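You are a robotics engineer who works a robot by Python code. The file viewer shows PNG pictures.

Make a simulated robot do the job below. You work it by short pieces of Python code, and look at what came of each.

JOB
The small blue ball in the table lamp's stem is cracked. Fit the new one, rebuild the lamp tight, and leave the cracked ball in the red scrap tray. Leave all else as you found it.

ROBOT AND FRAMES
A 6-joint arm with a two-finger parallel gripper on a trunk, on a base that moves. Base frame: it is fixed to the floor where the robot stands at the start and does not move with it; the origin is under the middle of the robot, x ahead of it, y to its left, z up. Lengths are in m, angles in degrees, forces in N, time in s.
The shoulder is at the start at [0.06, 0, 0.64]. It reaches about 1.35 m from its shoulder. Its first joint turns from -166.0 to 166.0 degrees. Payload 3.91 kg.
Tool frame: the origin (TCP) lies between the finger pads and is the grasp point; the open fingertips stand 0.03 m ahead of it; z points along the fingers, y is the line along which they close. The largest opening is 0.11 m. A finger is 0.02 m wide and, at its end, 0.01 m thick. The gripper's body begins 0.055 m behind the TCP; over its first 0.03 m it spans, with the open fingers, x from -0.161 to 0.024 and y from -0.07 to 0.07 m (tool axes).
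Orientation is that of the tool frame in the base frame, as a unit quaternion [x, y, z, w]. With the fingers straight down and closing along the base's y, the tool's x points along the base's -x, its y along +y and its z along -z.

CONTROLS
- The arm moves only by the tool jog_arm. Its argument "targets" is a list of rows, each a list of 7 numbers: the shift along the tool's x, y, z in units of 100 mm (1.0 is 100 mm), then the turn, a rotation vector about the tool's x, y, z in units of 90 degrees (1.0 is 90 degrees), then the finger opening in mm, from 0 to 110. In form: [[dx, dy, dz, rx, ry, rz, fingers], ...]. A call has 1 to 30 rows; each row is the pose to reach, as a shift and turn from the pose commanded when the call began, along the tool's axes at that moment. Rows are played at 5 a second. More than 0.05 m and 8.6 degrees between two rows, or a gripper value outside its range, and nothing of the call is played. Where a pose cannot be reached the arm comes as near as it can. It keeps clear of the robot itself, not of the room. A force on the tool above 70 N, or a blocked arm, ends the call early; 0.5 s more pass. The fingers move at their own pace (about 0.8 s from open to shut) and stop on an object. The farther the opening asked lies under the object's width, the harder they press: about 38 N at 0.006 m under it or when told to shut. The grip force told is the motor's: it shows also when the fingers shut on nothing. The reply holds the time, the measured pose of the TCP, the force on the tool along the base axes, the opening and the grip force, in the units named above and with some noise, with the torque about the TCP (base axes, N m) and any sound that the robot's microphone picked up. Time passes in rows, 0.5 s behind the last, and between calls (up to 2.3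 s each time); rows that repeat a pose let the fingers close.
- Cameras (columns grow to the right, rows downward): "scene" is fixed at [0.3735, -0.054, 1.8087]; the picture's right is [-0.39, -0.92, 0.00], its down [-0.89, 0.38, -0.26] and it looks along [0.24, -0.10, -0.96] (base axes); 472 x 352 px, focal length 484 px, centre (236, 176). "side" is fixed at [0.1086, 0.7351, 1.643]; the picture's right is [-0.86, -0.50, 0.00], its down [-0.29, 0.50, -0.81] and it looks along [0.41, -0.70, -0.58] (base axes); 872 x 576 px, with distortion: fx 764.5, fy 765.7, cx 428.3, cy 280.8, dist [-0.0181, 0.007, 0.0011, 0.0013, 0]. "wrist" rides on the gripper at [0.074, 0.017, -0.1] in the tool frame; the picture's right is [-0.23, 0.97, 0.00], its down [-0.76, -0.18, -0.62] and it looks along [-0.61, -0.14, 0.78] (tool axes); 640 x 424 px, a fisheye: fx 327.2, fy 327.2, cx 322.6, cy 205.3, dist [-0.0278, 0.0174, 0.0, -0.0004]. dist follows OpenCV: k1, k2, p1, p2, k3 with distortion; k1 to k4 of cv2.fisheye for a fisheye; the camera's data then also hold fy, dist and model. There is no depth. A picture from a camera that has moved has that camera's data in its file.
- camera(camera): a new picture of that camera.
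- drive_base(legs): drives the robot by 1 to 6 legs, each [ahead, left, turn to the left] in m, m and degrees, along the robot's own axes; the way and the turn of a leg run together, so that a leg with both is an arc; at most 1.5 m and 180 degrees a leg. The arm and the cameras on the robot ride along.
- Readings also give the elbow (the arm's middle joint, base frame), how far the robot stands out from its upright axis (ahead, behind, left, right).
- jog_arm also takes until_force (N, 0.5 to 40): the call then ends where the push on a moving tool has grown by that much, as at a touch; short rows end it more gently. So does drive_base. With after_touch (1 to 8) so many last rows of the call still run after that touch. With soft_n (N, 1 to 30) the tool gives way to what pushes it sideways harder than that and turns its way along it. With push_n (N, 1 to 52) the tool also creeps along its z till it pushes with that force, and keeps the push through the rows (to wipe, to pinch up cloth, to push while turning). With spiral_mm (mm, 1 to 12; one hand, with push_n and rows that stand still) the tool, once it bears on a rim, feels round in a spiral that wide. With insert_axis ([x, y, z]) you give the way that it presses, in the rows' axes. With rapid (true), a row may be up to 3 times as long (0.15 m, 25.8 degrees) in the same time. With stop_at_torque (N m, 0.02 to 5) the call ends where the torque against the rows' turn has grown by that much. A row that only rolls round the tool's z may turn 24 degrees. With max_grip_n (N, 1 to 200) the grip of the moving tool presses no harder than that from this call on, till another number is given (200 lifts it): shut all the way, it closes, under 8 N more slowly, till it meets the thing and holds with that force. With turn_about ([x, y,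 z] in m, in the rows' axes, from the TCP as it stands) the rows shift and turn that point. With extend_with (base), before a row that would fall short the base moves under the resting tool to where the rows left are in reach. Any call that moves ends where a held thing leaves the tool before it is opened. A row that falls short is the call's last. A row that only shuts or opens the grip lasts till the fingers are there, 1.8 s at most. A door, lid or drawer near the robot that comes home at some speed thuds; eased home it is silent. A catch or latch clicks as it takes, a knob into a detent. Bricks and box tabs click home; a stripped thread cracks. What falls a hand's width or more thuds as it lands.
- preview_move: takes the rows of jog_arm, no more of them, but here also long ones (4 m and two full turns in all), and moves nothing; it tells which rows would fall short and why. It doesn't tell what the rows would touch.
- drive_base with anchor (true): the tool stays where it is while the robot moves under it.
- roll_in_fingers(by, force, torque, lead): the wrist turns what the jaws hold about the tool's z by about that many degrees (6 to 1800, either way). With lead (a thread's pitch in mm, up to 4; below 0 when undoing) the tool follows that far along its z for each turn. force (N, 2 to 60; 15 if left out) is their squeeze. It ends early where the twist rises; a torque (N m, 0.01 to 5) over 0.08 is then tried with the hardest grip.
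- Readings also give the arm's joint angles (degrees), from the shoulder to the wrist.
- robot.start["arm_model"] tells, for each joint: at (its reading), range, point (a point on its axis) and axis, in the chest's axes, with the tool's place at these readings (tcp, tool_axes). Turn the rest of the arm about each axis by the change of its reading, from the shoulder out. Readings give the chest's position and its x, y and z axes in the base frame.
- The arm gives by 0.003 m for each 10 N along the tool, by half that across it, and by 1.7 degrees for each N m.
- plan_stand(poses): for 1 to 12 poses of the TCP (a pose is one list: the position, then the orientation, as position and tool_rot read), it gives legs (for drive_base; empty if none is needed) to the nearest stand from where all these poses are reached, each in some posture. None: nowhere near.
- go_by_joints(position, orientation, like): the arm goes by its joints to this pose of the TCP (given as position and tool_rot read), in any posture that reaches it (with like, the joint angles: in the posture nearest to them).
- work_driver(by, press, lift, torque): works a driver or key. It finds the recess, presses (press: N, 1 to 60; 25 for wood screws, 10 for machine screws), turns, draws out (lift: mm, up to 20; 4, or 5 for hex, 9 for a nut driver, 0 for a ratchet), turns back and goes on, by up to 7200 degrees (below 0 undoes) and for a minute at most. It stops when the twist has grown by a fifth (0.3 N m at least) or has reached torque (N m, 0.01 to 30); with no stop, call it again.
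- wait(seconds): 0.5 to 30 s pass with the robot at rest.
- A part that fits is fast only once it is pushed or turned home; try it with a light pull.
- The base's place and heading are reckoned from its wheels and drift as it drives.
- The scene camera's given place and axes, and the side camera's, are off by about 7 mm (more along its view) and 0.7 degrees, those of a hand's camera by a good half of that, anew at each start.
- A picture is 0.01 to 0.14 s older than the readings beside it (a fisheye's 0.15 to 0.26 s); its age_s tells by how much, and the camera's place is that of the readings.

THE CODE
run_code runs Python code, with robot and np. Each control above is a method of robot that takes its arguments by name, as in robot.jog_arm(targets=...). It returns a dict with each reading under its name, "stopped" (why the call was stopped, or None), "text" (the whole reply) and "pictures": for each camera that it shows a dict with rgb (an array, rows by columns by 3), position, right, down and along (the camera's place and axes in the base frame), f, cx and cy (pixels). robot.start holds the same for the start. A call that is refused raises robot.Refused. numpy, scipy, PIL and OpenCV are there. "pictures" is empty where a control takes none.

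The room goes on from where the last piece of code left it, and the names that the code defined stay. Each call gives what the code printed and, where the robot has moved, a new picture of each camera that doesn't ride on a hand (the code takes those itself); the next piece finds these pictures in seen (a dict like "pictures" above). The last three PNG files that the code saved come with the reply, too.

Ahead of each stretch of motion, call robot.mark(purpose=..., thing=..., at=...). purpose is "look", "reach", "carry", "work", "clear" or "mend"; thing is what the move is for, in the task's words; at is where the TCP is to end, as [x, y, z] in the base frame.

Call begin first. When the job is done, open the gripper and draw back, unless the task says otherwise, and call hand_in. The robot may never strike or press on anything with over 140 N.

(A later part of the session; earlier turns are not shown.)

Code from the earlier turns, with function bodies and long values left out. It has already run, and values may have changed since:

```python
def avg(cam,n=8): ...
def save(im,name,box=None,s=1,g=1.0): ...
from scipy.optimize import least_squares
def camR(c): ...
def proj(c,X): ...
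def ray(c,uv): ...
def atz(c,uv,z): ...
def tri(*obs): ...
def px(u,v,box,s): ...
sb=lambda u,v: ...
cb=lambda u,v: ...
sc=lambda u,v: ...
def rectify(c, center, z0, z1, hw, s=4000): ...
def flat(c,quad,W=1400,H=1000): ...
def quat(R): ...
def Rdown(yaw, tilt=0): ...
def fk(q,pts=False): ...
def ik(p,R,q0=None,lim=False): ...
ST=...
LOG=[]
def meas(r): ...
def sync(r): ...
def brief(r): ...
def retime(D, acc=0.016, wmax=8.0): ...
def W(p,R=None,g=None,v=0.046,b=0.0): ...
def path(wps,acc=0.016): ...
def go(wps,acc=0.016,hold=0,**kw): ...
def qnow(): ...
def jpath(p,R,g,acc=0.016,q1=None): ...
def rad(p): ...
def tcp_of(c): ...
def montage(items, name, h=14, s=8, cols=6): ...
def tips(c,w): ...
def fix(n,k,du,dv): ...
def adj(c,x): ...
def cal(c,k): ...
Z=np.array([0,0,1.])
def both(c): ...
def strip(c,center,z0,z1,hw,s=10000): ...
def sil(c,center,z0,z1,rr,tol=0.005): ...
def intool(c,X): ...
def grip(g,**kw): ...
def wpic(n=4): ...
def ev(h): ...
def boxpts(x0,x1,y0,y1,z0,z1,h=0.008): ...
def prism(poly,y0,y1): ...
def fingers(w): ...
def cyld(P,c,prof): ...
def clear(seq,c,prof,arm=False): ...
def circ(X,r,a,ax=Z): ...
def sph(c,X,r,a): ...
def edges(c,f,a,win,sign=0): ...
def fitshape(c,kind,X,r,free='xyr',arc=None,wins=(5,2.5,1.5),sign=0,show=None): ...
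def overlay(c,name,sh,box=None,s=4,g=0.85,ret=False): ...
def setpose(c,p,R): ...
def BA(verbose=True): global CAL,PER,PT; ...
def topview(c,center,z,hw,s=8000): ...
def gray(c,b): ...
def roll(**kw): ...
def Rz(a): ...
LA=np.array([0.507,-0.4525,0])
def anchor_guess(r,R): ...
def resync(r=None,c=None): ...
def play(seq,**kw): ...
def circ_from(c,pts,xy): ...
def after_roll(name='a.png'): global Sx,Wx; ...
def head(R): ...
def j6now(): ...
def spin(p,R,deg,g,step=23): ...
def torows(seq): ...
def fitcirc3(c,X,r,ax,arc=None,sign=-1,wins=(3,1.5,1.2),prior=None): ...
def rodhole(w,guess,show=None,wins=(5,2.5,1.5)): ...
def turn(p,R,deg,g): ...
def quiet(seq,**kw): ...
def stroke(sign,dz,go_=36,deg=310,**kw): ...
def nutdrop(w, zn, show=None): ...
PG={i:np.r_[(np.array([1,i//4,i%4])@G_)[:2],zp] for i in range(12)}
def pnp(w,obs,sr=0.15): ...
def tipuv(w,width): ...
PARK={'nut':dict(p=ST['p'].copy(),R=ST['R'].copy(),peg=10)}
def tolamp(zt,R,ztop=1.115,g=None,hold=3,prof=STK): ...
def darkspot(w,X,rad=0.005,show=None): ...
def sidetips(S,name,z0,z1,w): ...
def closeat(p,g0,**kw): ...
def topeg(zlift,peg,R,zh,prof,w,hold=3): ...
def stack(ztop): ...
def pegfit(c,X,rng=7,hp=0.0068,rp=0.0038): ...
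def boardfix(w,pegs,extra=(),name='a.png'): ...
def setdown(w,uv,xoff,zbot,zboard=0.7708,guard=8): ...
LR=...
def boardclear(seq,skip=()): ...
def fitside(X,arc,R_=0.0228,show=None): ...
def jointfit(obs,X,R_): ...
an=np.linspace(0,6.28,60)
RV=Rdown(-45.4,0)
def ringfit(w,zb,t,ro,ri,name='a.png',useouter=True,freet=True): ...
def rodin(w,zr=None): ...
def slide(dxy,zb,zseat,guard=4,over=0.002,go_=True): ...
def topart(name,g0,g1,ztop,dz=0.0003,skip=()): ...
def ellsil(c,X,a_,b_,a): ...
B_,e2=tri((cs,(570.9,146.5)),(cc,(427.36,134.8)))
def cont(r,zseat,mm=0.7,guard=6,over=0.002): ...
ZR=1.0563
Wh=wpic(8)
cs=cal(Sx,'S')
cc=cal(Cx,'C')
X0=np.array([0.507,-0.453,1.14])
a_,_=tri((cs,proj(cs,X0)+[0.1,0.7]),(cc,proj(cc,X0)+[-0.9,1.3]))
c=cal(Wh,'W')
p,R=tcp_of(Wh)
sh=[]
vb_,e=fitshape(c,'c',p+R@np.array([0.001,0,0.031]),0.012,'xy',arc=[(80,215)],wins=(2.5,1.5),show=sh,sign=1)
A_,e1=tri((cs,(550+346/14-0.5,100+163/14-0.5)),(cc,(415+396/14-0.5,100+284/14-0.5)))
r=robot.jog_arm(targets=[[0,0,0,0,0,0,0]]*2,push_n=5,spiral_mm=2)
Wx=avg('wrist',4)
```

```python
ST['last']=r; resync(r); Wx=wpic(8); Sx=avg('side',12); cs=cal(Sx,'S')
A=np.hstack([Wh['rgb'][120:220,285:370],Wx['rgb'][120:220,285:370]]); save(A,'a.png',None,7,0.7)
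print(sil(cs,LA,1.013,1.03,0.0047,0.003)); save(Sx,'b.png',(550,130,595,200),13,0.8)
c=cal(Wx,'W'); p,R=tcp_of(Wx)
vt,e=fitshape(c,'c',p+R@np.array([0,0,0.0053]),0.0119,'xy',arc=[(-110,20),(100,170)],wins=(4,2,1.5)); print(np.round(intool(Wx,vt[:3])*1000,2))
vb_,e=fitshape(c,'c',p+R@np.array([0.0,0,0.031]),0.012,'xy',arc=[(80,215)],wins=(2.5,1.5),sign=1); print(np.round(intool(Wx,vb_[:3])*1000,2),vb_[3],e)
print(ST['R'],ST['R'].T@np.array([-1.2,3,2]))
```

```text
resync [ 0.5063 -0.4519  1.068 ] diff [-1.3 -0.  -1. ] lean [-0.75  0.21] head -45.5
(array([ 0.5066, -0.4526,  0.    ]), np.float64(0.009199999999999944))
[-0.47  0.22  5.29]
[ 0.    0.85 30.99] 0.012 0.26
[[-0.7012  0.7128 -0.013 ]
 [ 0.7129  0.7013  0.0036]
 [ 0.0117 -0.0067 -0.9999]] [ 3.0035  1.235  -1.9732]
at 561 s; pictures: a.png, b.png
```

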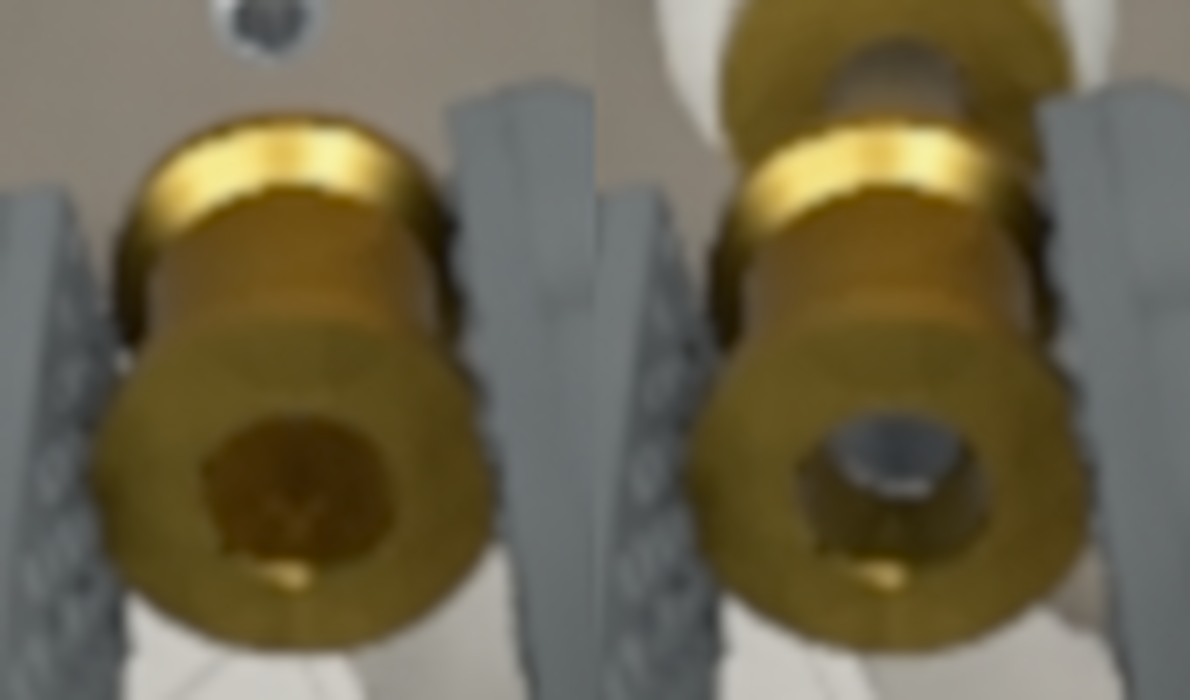

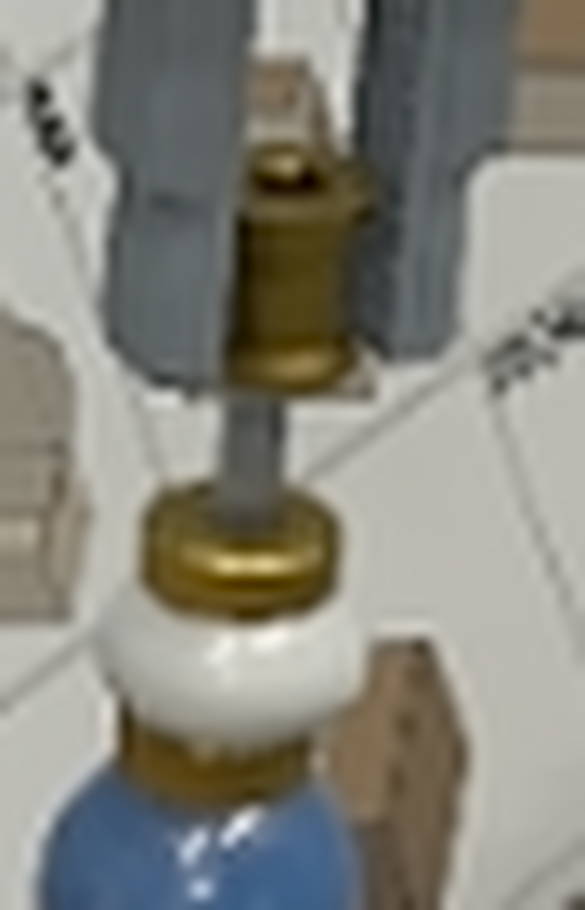

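```python
p=ST['p']+np.array([-0.0004,0.0001,0])+RV@np.array([0.0006,0.0004,0])+Z*0.0005
P=lambda z:(np.array([p[0],p[1],z]),RV,0)
r=play([P(p[2]),P(p[2]-0.0015),P(p[2]-0.004),P(1.048),P(1.045),P(1.043),P(1.0405)],until_force=6); print(ST['p'])
Wx=wpic(); save(Wx,'w.png')
```

```text
t 563.5 stop: stopped in row 7: the force on the tool changed by as much as was asked; the commanded pose now lies on the row's line, as far along as the tool got | p [ 0.506  -0.4516  1.0439] dp mm [ 0.3 -0.5  3.4] dR [-0.11  0.04 -0.03] | F [0.2, -0.6, 0.5] T [0.04, 0.05, 0.01] | w 0.0229 22.1 | q [45.4, 3.5, 0.0, 88.9, 0.0, 87.4, 0.1]
    ["joints allow a turn about the tool's z of: [170.0, -170.0]", "stopped in row 7: the force on the tool changed by as much as was asked; the commanded pose now lies on the row's line, as far along as the tool got"]
[ 0.5057 -0.4511  1.0439]
at 563 s; pictures: scene, side, w.png
```

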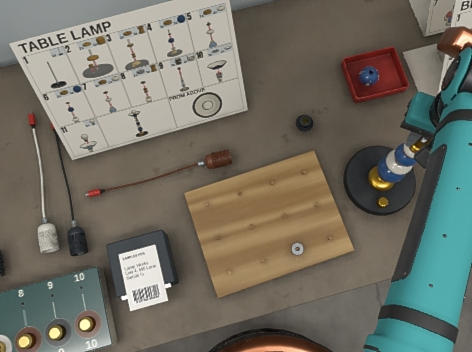

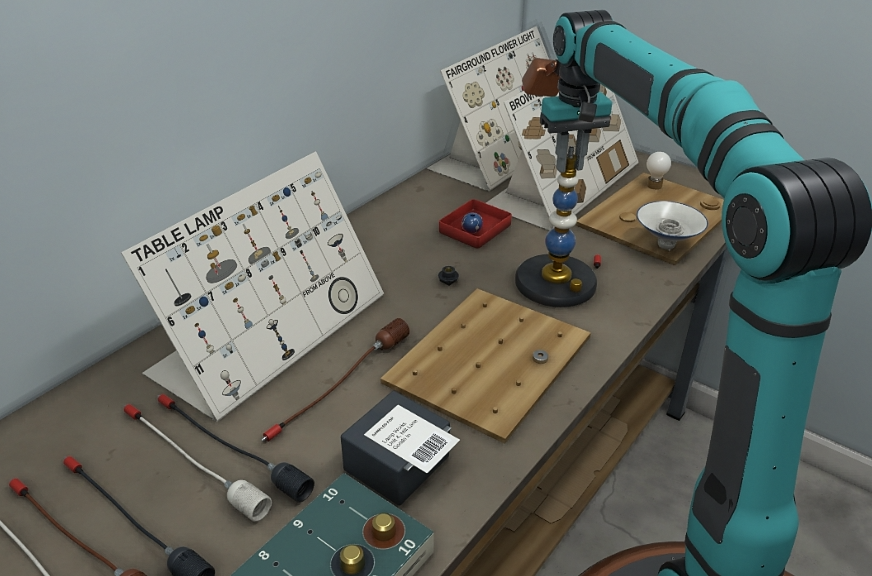

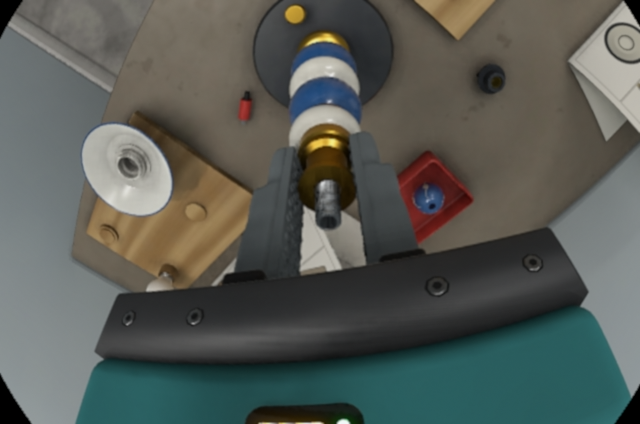

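```python
ST['p'][:2]=[0.5072,-0.454]
robot.mark(purpose='clear',thing='brass neck',at=[float(x) for x in ST['p']-ev(-45.4)*0.07+Z*0.02])
r=grip(44); ST['p'][2]=(ST['p'][2]+r['position'][2])/2
s=topart('nut',44,44,1.039,dz=0.003,skip=('spacer','bead','cap','bobbin'))
```

```text
t 564.2 stop: None | p [ 0.506  -0.4514  1.0437] dp mm [-1.2  2.6 -0.2] dR [-0.11  0.04 -0.03] | F [0.8, -0.3, 1.3] T [0.01, 0.01, -0.02] | w 0.044 0.0 | q [45.4, 3.5, 0.0, 89.0, 0.0, 87.4, 0.1]
    ['mean force: [-0.01, -0.42, 0.34]', "joints allow a turn about the tool's z of: [170.0, -170.0]"]
24 [ 47   8  87 136] [47 59 63 67 66 58] [ 8 10 25 44 51 53 56 60] {}
at 564 s; pictures: scene, side
```

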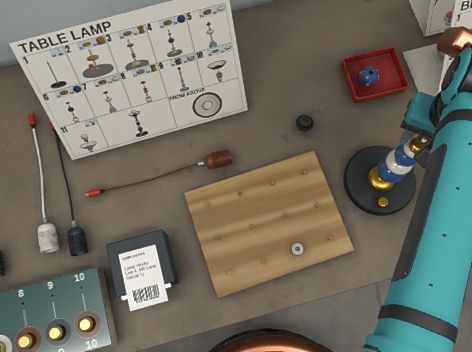

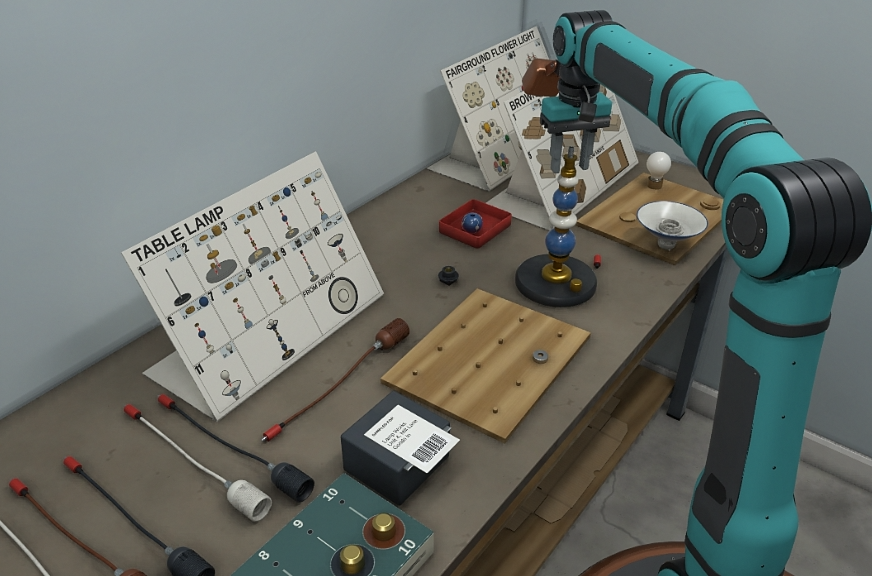

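```python
robot.mark(purpose='reach',thing='nut',at=[float(x) for x in PARK['nut']['p']])
r=play(s)
Wp=wpic(); save(Wp,'w.png'); save(Wp,'a.png',(240,80,410,230),5)
c=cal(Wp,'W'); vis=[i for i in PG if i!=10 and 20<proj(c,PG[i])[0]<620 and 10<proj(c,PG[i])[1]<250]; print(vis)
p2,R2,obs=boardfix(Wp,vis,name='b.png'); print('tcp at pick',p2,'bottom z',p2[2]-0.7708,ST['p'])
```

```text
t 569.4 stop: None | p [ 0.4379 -0.2169  0.806 ] dp mm [-1.9  2.   1.7] dR [0.19 0.13 0.05] | F [-0.4, 0.6, -0.5] T [-0.03, -0.01, -0.01] | w 0.044 0.0 | q [29.9, -11.1, 0.0, 129.4, 0.1, 61.8, -100.0]
    ['mean force: [0.43, -0.36, -0.59]', "joints allow a turn about the tool's z of: [270.0, -70.0]"]
[3, 6, 7, 11]
3 [-2.2 -0.9] 0.18
6 [-2.9 -2. ] 0.11
7 [-2.5 -1.5] 0.14
11 [-4.2 -2.2] 0.2
pnp d [-0.7  1.8  0.4] [ 0.06  0.08 -0.07] res [ 0.3 -0.3  0.   0.2 -0.3 -0.1  0.1  0.1]
tcp at pick [ 0.4386 -0.2146  0.8047] bottom z 0.03390174529486911 [ 0.4398 -0.2189  0.8043]
at 569 s; pictures: scene, side, w.png, a.png, b.png
```

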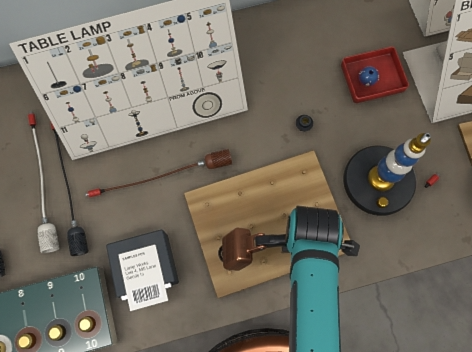

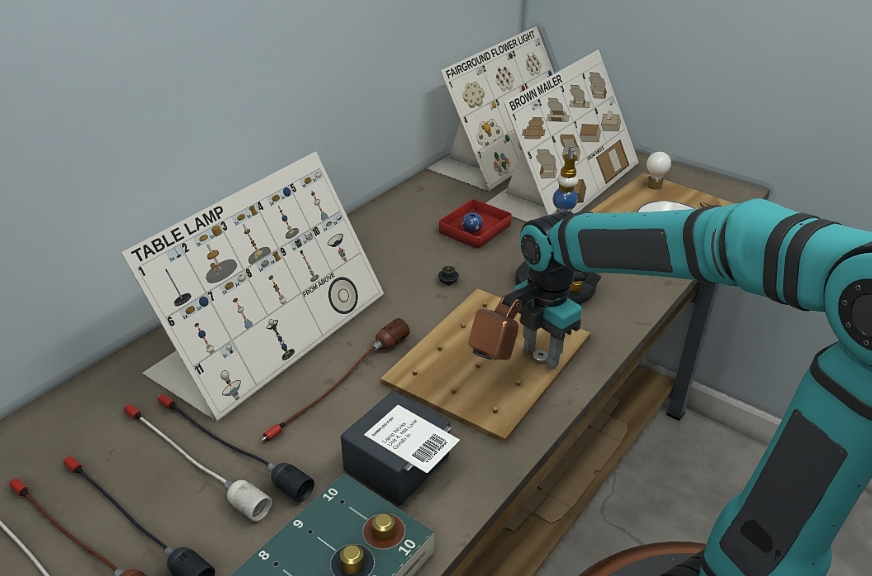

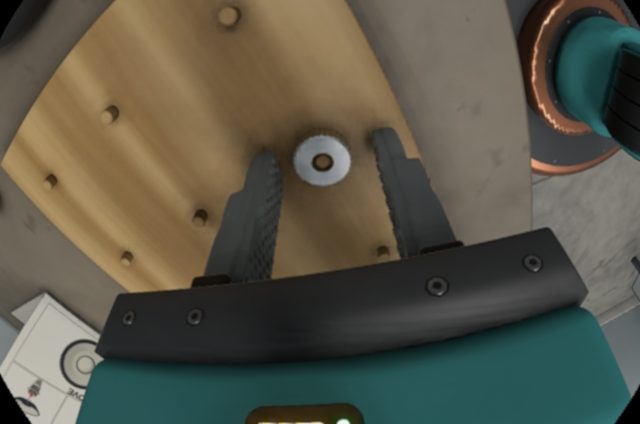

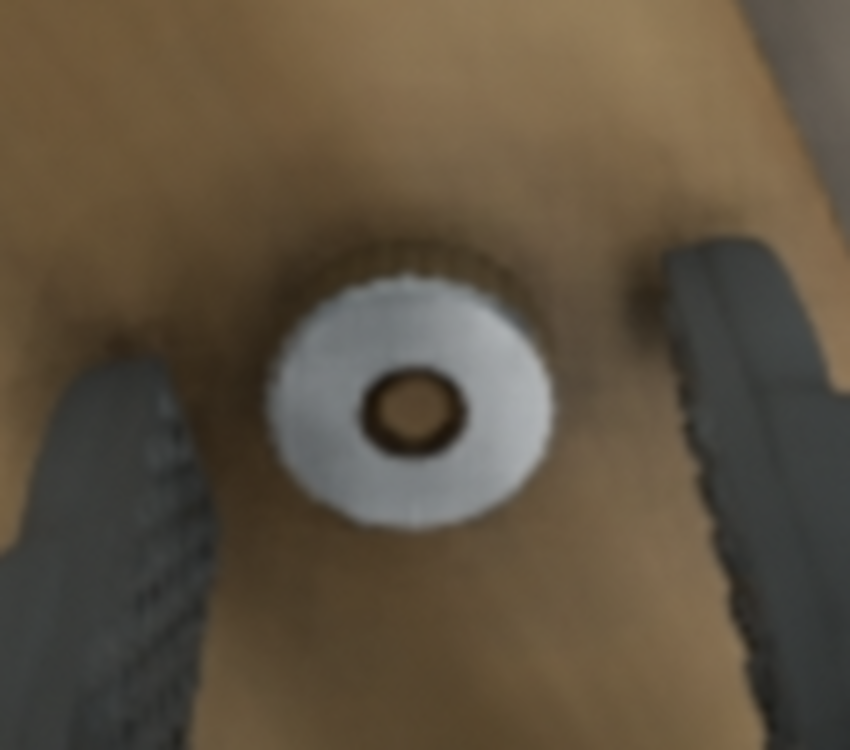

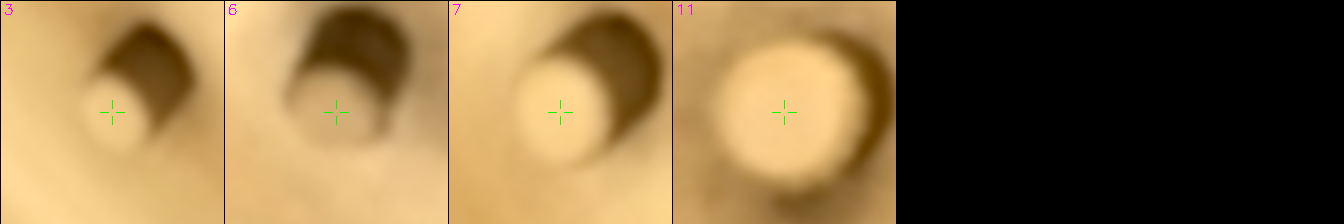

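```python
p,R=tcp_of(Wp); sh=[]
for t in(0.008,0.009,0.0105):
    vt,e=fitshape(c,'c',p+R@np.array([0,-0.001,0.0339-t]),0.013,'xyr',wins=(6,3,1.5),show=sh); vi,e2=fitshape(c,'c',vt[:3],0.0048,'xyr',wins=(2,1.5),show=sh)
    print(t,np.round(intool(Wp,vt[:3])*1000,2),round(vt[3]*1000,2),e,np.round(intool(Wp,vi[:3])*1000,2),round(vi[3]*1000,2))
vb_,e=fitshape(c,'c',vt[:3]-Z*0.01,0.013,'xy',arc=[(200,300)],wins=(3,1.5),show=sh); print(np.round(intool(Wp,vb_[:3])*1000,2),e)
print(np.round(R2.T@(PG[10]-p2)*1000,2)); overlay(c,'a.png',sh[-3:],s=9,g=0.6)
```

```text
0.008 [ 0.92 -1.56 25.9 ] 12.86 0.23 [ 0.47 -1.3  25.9 ] 4.81
0.009 [ 1.51 -1.43 24.9 ] 12.76 0.22 [ 1.06 -1.17 24.9 ] 4.78
0.0105 [ 2.37 -1.24 23.4 ] 12.59 0.23 [ 1.95 -0.97 23.4 ] 4.72
[ 1.58 -1.24 33.4 ] 0.2
[ 0.38 -1.17 27.06]
at 569 s; pictures: a.png
```

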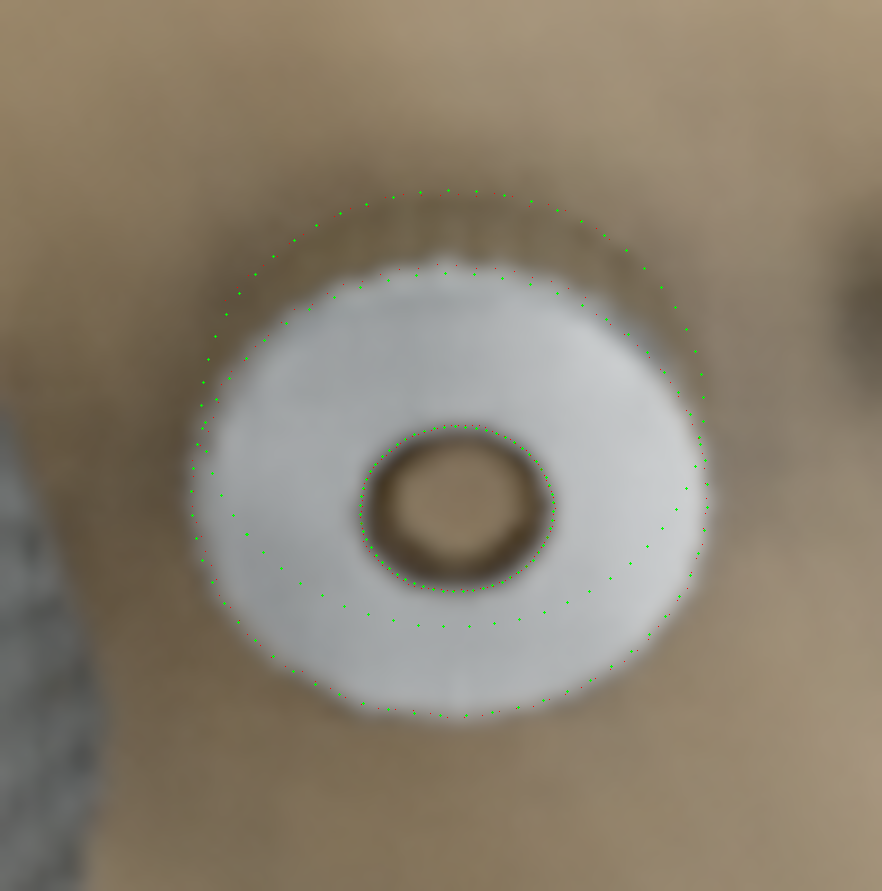

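```python
r=closeat(ST['p']+ST['R']@np.array([0.0008,-0.0013,0.0027]),44,max_grip_n=30)
Wp2=wpic(); p2,R2,obs=boardfix(Wp2,vis,name='b.png'); zb=p2[2]-0.7708; print('tcp at pick',p2,'bottom z',zb)
RN=Rdown(112,0)
s=tolamp(1.126,RN,ztop=1.136,prof=stack(1.039))
robot.mark(purpose='carry',thing='nut',at=[float(LR[0]),float(LR[1]),1.073])
r=play(s)
Wh=wpic(8); save(Wh,'w.png'); X=rodin(Wh); print(Wh['rep'][0]); save(Wh,'a.png',(270,90,380,220),7)
Sx=avg('side',12); Cx=avg('scene',12); cs=cal(Sx,'S'); cc=cal(Cx,'C'); save(Sx,'b.png',(550,100,600,160),14); save(Cx,'c.png',(415,100,465,150),14)
```

```text
t 570.3 stop: None | p [ 0.4378 -0.2178  0.8031] dp mm [-3.   2.3  1.5] dR [ 0.07 -0.09  0.05] | F [-0.2, 0.0, 0.6] T [-0.01, 0.0, -0.01] | w 0.0254 19.7 | q [30.1, -11.0, 0.0, 129.6, 0.2, 61.2, -100.2]
    ["joints allow a turn about the tool's z of: [270.0, -70.0]"]
3 [-2.9  1.6] 0.19
6 [-2.9  1.5] 0.11
7 [-3.6  1.4] 0.13
11 [-5.   0.2] 0.12
pnp d [-1.   1.  -1.4] [ 0.03  0.04 -0.08] res [ 0.2 -0.1 -0.2  0.  -0.2  0.1  0.2  0. ]
tcp at pick [ 0.4393 -0.2166  0.8002] bottom z 0.029395189533810817
15 [106  40  92 165] [137 141 148 156 166 162 153 143 130 111  85  61  57  48  40]
t 574.0 stop: None | p [ 0.5063 -0.4516  1.1282] dp mm [-1.4  2.4  2.2] dR [-0.16 -0.03 -0.14] | F [-0.5, 0.6, -0.8] T [0.0, 0.02, 0.03] | w 0.025 29.2 | q [45.4, 4.4, 0.0, 79.2, -0.1, 96.1, -157.2]
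    ['mean force: [-0.04, 0.37, -0.54]', "joints allow a turn about the tool's z of: [330.0, -10.0]"]
rod [ 0.5092 -0.4565  1.0563] tool [ 2.91 -0.46 69.7 ]
[ 0.5055 -0.4512  1.1279]
at 574 s; pictures: scene, side, a.png, b.png, c.png
```

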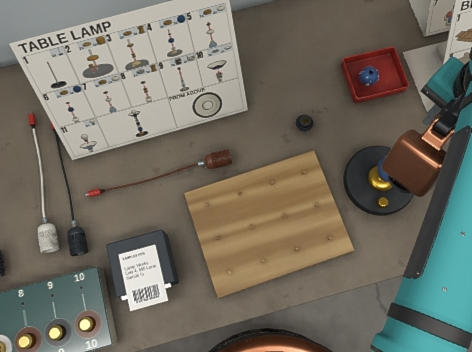

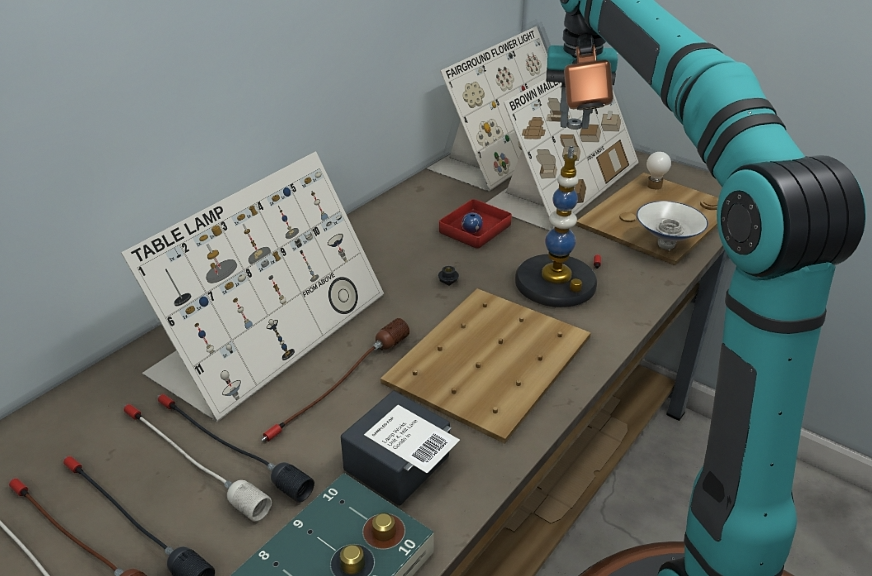

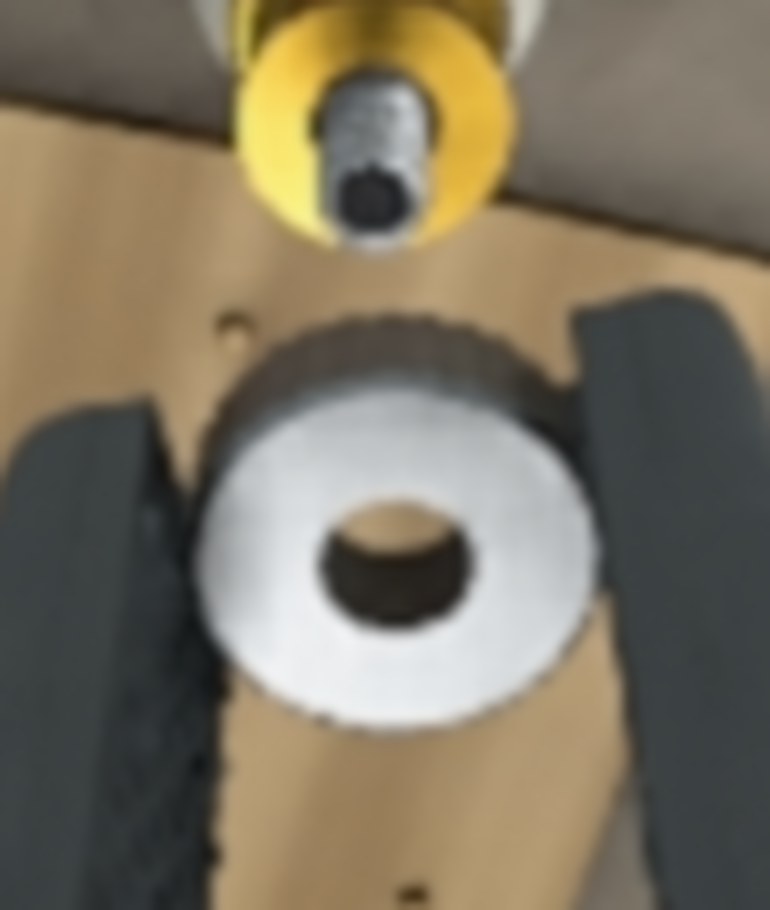

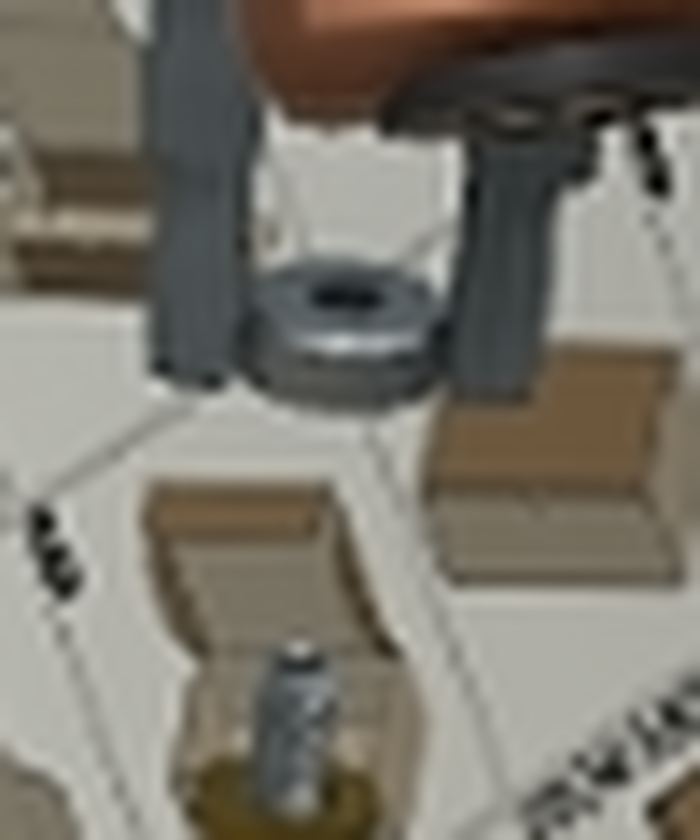

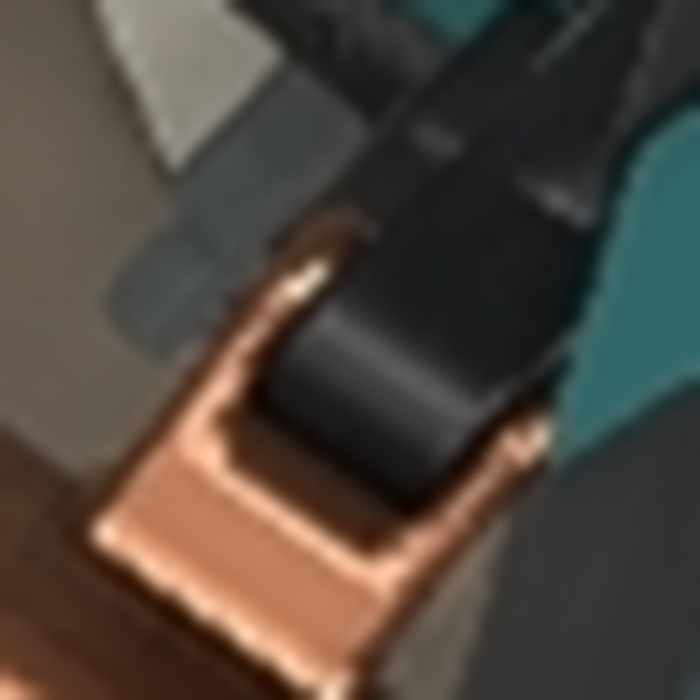

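```python
c=cal(Wh,'W'); p,R=tcp_of(Wh)
v=ringfit(Wh,0.0296,0.008,0.013,0.0047)
for zt in(0.0205,0.0215):
    vt,e=fitshape(c,'c',p+R@np.array([0,0,zt]),0.013,'xyr',wins=(6,3,1.5)); vi,e2=fitshape(c,'c',vt[:3],0.0048,'xyr',arc=[(0,220)],wins=(2,1.5))
    print(zt,np.round(intool(Wh,vt[:3])*1000,2),round(vt[3]*1000,2),e,np.round(intool(Wh,vi[:3])*1000,2),round(vi[3]*1000,2))
    _,u=darkspot(Wh,LR+Z*ZR); dW=ray(c,u); cp=c['position']-p; nt=vt[:3]-p
    def res(x): 
        a=B_-(x+cp); return np.r_[np.cross(a,dW)*1000,(proj(cs,x+nt)-[574.3,120.7])*1.7]
    s_=least_squares(res,p); print('  tcp',s_.x,np.round(s_.fun,2),'rod-nut tool',np.round(R.T@(B_-s_.x-nt)*1000,2))
sh=[]; vv=fitshape(cs,'c',s_.x+nt,0.0048,'xz',wins=(1.5,1),show=sh); print(vv,proj(cs,vv[0][:3]))
sh.append((proj(cs,circ(B_,0.0047,an[::3])),None)); sh.append((proj(cs,circ(s_.x+nt,0.013,an)),None)); sh.append((proj(cs,circ(s_.x+nt-Z*0.0083,0.013,an)),None)); overlay(cs,'b.png',sh,box=(555,110,595,160),s=18)
```

```text
ring x,y,t,ro,ri [-1.27  0.02  7.09 13.45  4.25] 0.2
0.0205 [-0.8   0.14 20.5 ] 12.37 0.12 [-0.82  0.11 20.5 ] 4.79
  tcp [ 0.5053 -0.4502  1.1268] [-0.01  0.02  0.01 -0.02 -0.  ] rod-nut tool [ 3.39 -0.69 49.96]
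0.0215 [-1.43  0.01 21.5 ] 12.47 0.11 [-1.46 -0.01 21.5 ] 4.83
  tcp [ 0.5053 -0.4507  1.1278] [-0.01  0.03  0.01 -0.03 -0.01] rod-nut tool [ 3.57 -0.67 50.04]
(array([ 0.5049, -0.4494,  1.1063,  0.0048]), 0.17) [574.2001 120.7306]
at 574 s; pictures: a.png, b.png
```

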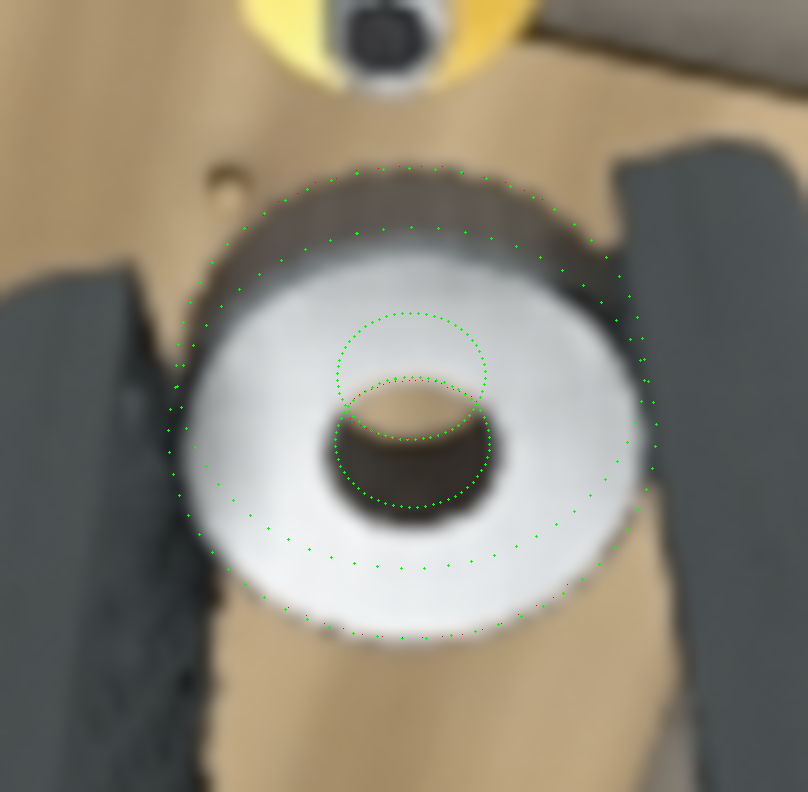

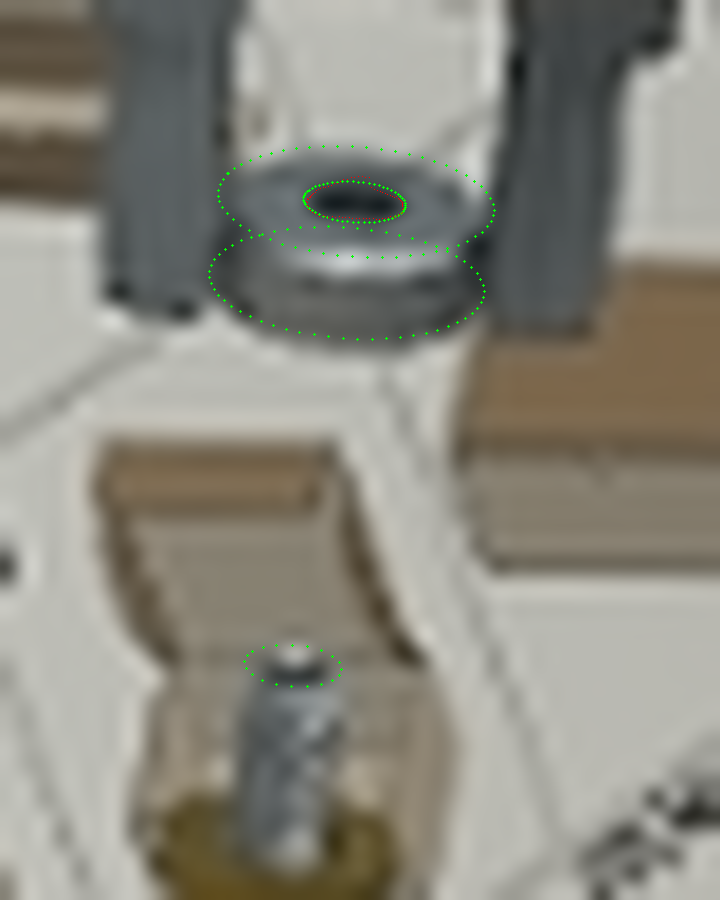

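```python
ST['p'][2]=1.1268
r=slide((3.25,-0.65),0.030,1.072,guard=4)
Wx=wpic(6); save(Wx,'w.png'); save(Wx,'a.png',(270,110,380,220),7)
```

```text
t 577.6 stop: stopped in row 10: the force on the tool changed by as much as was asked; the commanded pose now lies on the row's line, as far along as the tool got | p [ 0.5087 -0.4543  1.0742] dp mm [-0.8  2.5  4.2] dR [ 0.    0.   -0.24] | F [-0.8, 3.0, -0.3] T [0.02, -0.02, -0.02] | w 0.025 29.1 | q [45.5, 4.0, 0.0, 85.2, 0.0, 90.6, -157.3]
    ["joints allow a turn about the tool's z of: [330.0, -10.0]", "stopped in row 10: the force on the tool changed by as much as was asked; the commanded pose now lies on the row's line, as far along as the tool got"]
now [ 0.5095 -0.4568  1.0742]
at 578 s; pictures: scene, side, w.png, a.png
```

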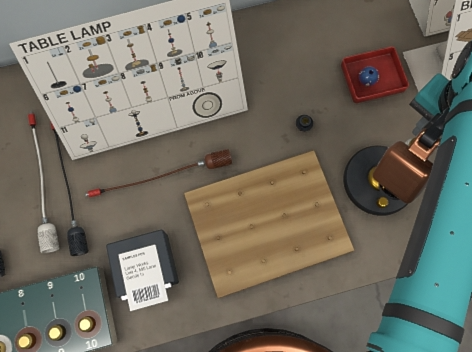

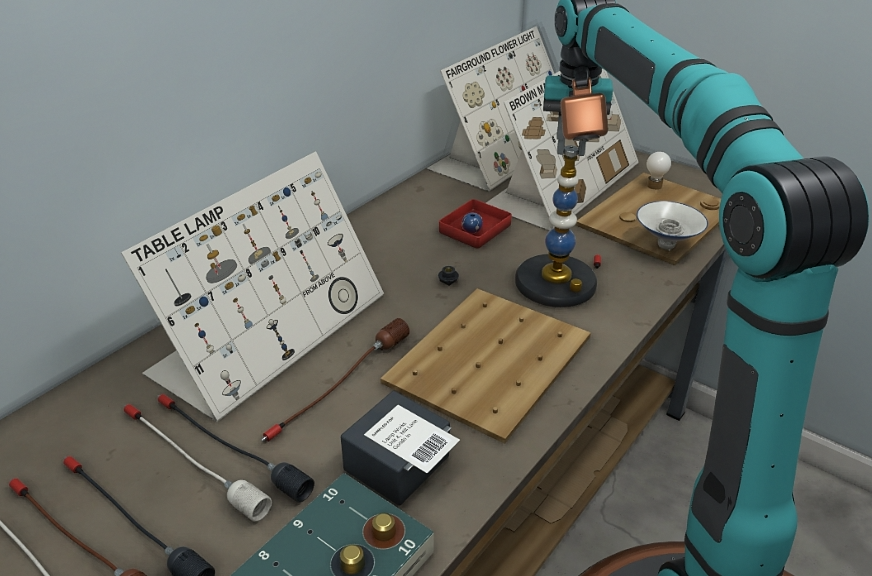

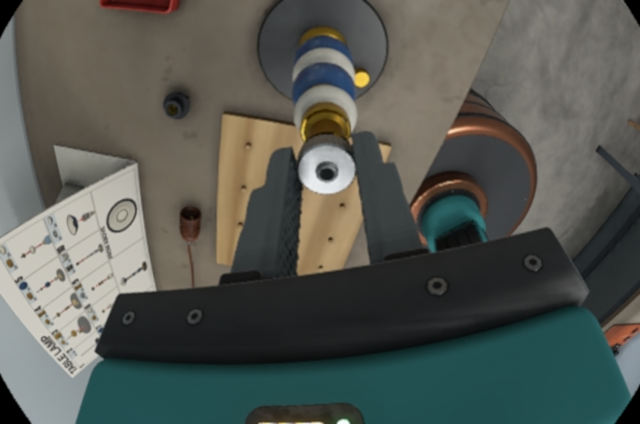

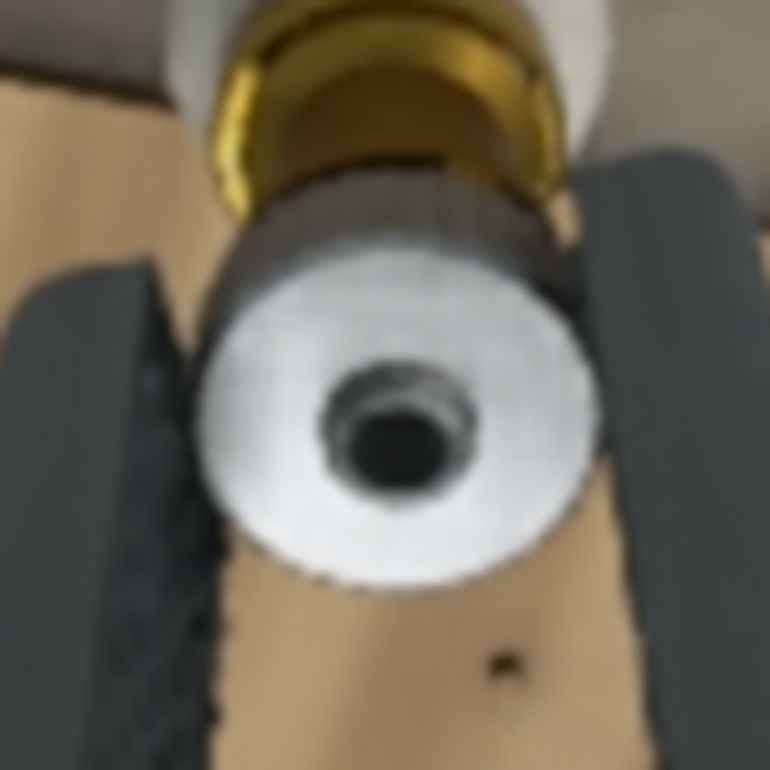

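```python
robot.mark(purpose='work',thing='nut',at=[float(ST['p'][0]),float(ST['p'][1]),1.070])
play([(ST['p']+np.array([-0.00015,0.0006,0]),ST['R'],0)])
def screw(deg,ex=0.0,ey=0.0,dz=0.0,**kw):
    n=int(np.ceil(abs(deg)/23.5)); rows=[[0,0,dz*(i+1)/n/0.1,0,0,deg*(i+1)/n/90,0] for i in range(n)]; q0=ST['last']['joint angles'][6]
    if ex or ey: kw['turn_about']=[ex,ey,0]
    r=robot.jog_arm(targets=rows,**kw); e=np.array([ex,ey,0]); ax=ST['p']+ST['R']@e
    did=deg if not r['stopped'] else r['joint angles'][6]-q0
    ST['R']=ST['R']@Rz(did); ST['p']=ax-ST['R']@e-Z*dz*did/deg; ST['g']=0; ST['last']=r; LOG.append({k:v for k,v in r.items() if k!='pictures'}); brief(r)
    print('   F tool',np.round(ST['R'].T@np.array(r['force']),1)); return r
r=screw(92,-0.0011,push_n=3,stop_at_torque=0.15)
Wx=wpic(4); save(Wx,'a.png',(270,110,380,220),7)
```

```text
t 578.0 stop: None | p [ 0.5087 -0.4543  1.0742] dp mm [-0.7  1.9  0. ] dR [ 0.    0.   -0.24] | F [-0.1, 1.1, -0.4] T [0.04, -0.03, 0.03] | w 0.025 29.3 | q [45.5, 4.0, 0.0, 85.2, 0.0, 90.6, -157.2]
    ["joints allow a turn about the tool's z of: [330.0, -10.0]"]
t 579.8 stop: None | p [ 0.5056 -0.4523  1.0754] dp mm [-2.3  3.2  1.2] dR [-0.13  0.09  0.04] | F [0.4, -2.6, 0.6] T [-0.05, -0.04, 0.02] | w 0.0249 29.5 | q [45.5, 3.8, 0.0, 85.4, -0.1, 90.6, -65.6]
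    ["joints allow a turn about the tool's z of: [230.0, -100.0]"]
   F tool [ 0.5 -2.6 -0.6]
at 580 s; pictures: scene, side, a.png
```

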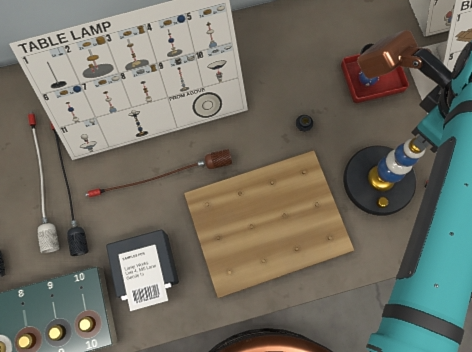

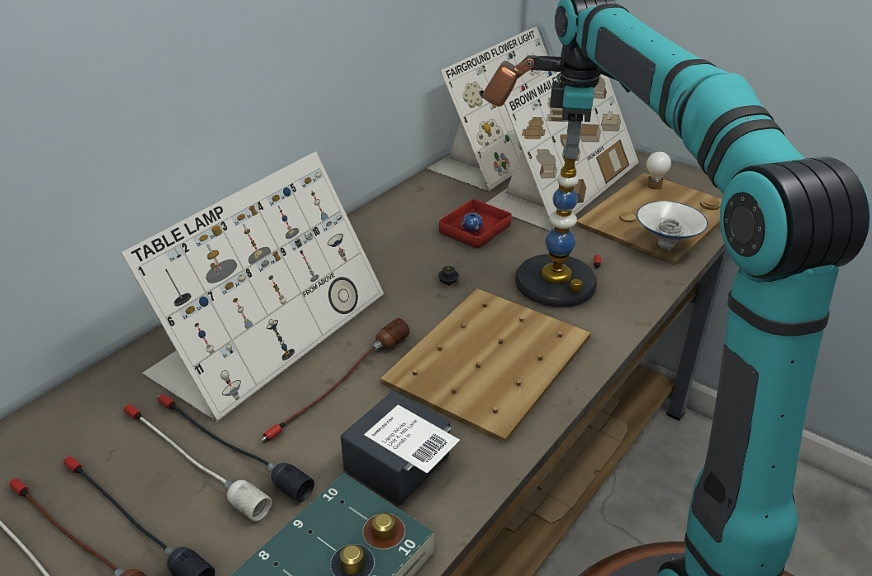

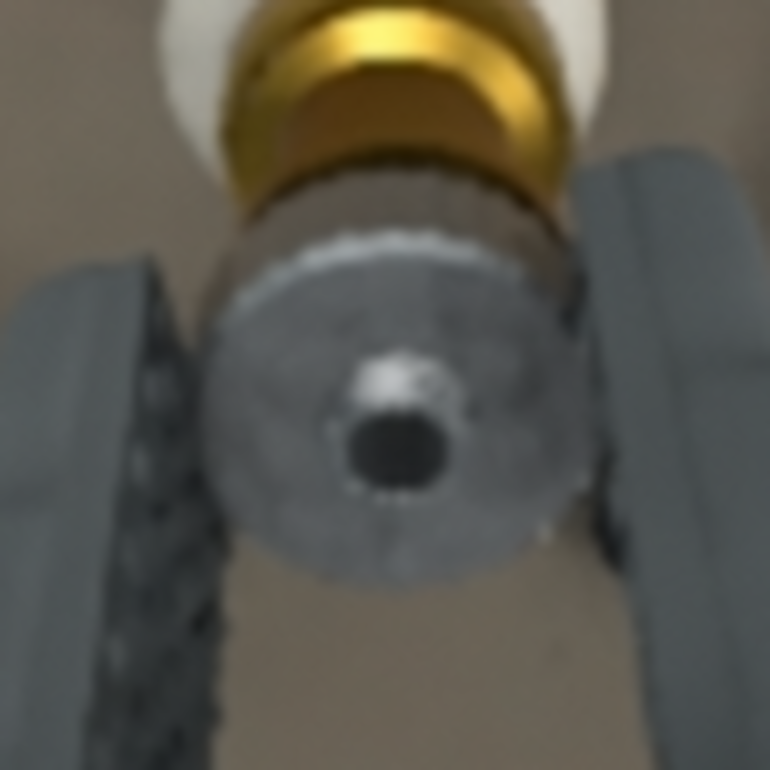

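```python
def screw(deg,ex=0.0,ey=0.0,dz=0.0,shift=(0,0,0),**kw):
    n=int(np.ceil(abs(deg)/23.5)); sh_=ST['R'].T@np.array(shift,float)
    rows=([[*(sh_/0.1),0,0,0,0]] if np.any(shift) else [])+[[sh_[0]/0.1,sh_[1]/0.1,(sh_[2]+dz*(i+1)/n)/0.1,0,0,deg*(i+1)/n/90,0] for i in range(n)]; q0=ST['last']['joint angles'][6]
    if ex or ey: kw['turn_about']=[ex,ey,0]
    r=robot.jog_arm(targets=[[float(x) for x in a] for a in rows],**kw); e=np.array([ex,ey,0]); ax=ST['p']+np.array(shift)+ST['R']@e
    did=deg if not r['stopped'] else r['joint angles'][6]-q0
    ST['R']=ST['R']@Rz(did); ST['p']=ax-ST['R']@e-Z*dz*did/deg; ST['g']=0; ST['last']=r; LOG.append({k:v for k,v in r.items() if k!='pictures'}); brief(r)
    print('   F tool',np.round(ST['R'].T@np.array(r['force']),1)); return r
def prot(w,zt=0.0205):
    # rod's protrusion over the nut from the dark bore's place in the hand
    c,u=darkspot(w,tcp_of(w)[0]+tcp_of(w)[1]@np.array([-0.0008,0,zt-0.004])); return np.round(u,2)
print(prot(Wx))
r=screw(226,-0.00085,0.0002,shift=(0.0001,-0.0004,0),push_n=4,stop_at_torque=0.15)
Wx=wpic(4); save(Wx,'a.png',(270,110,380,220),7); print(prot(Wx))
```

```text
[326.48 174.05]
t 583.5 stop: None | p [ 0.5071 -0.4537  1.0733] dp mm [-2.5  1.9 -0.9] dR [-0.16 -0.2  -0.13] | F [2.6, -3.3, 4.9] T [0.02, -0.05, 0.05] | w 0.025 29.4 | q [45.4, 3.8, 0.0, 85.5, 0.0, 90.3, 160.7]
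    ["joints allow a turn about the tool's z of: [10.0, -330.0]"]
   F tool [ 3.8  1.8 -4.9]
[326.23 174.86]
at 583 s; pictures: scene, side, a.png
```

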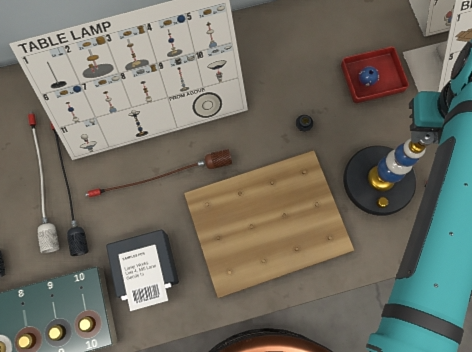

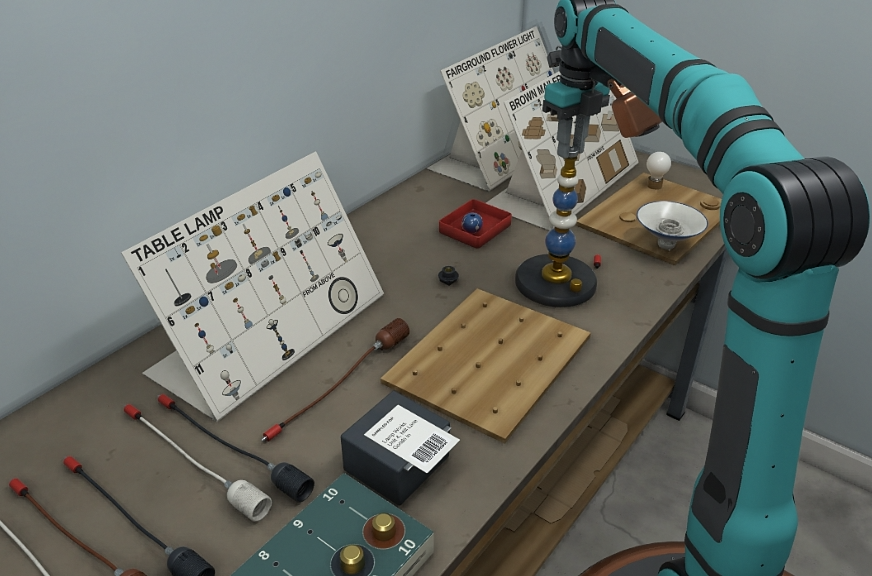

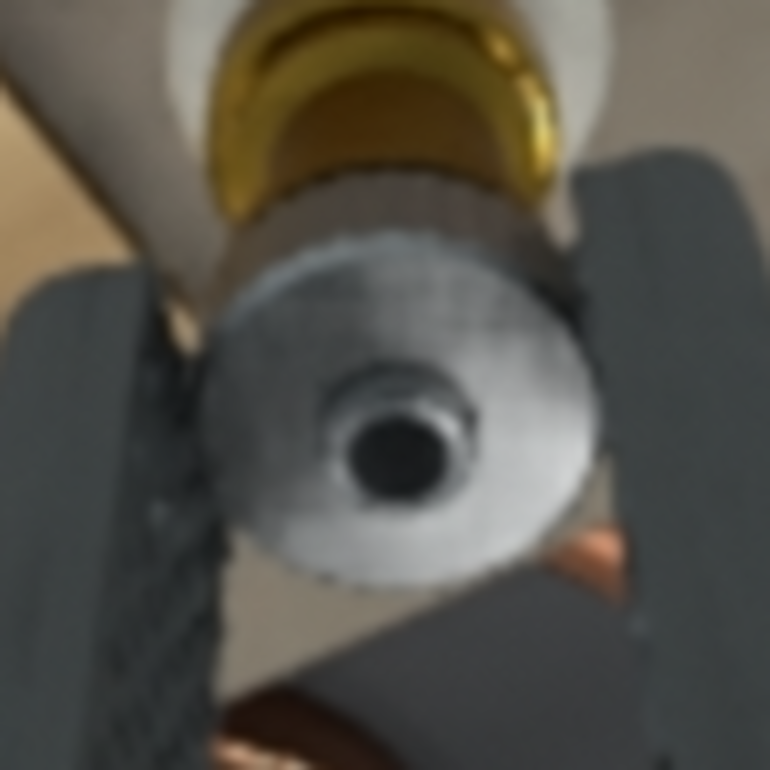

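```python
AX=np.array([0.509,-0.4556,0])
def restroke(dz,pitch,go_,deg=318,xy=None,**kw):
    p,R=ST['p'].copy(),ST['R'].copy(); p2=p+Z*dz
    if xy is not None: p2[:2]=xy[:2]
    n=int(np.ceil(deg/23.9))
    s=[(p,R,go_)]+([(p2,R,go_)] if np.linalg.norm(p2-p)>1e-5 else [])+turn(p2,R,-deg,go_); s+=[(p2,s[-1][1],0)]
    quiet(s)
    return screw(deg,dz=pitch*deg/360,**kw)
ST['p'][2]=1.0718
r=restroke(0.0013,0.001,34,xy=AX,stop_at_torque=0.12)
Wx=wpic(4); print(prot(Wx)); save(Wx,'a.png',(270,110,380,220),7)
```

```text
t 589.0 None p [0.5067, -0.454, 1.0729] F [-3.9, -0.6, -0.7] T [-0.03, 0.01, 0.0] w 0.0249 j6 -157.5 []
t 592.4 stop: None | p [ 0.5075 -0.4523  1.0732] dp mm [-1.5  3.3  1. ] dR [-0.22  0.05  0.12] | F [2.0, -1.6, -0.5] T [0.01, -0.07, 0.05] | w 0.0249 30.0 | q [45.3, 3.8, 0.0, 85.6, -0.1, 90.2, 160.7]
    ["joints allow a turn about the tool's z of: [10.0, -330.0]"]
   F tool [2.5 0.6 0.5]
[326.13 176.08]
at 592 s; pictures: scene, side, a.png
```

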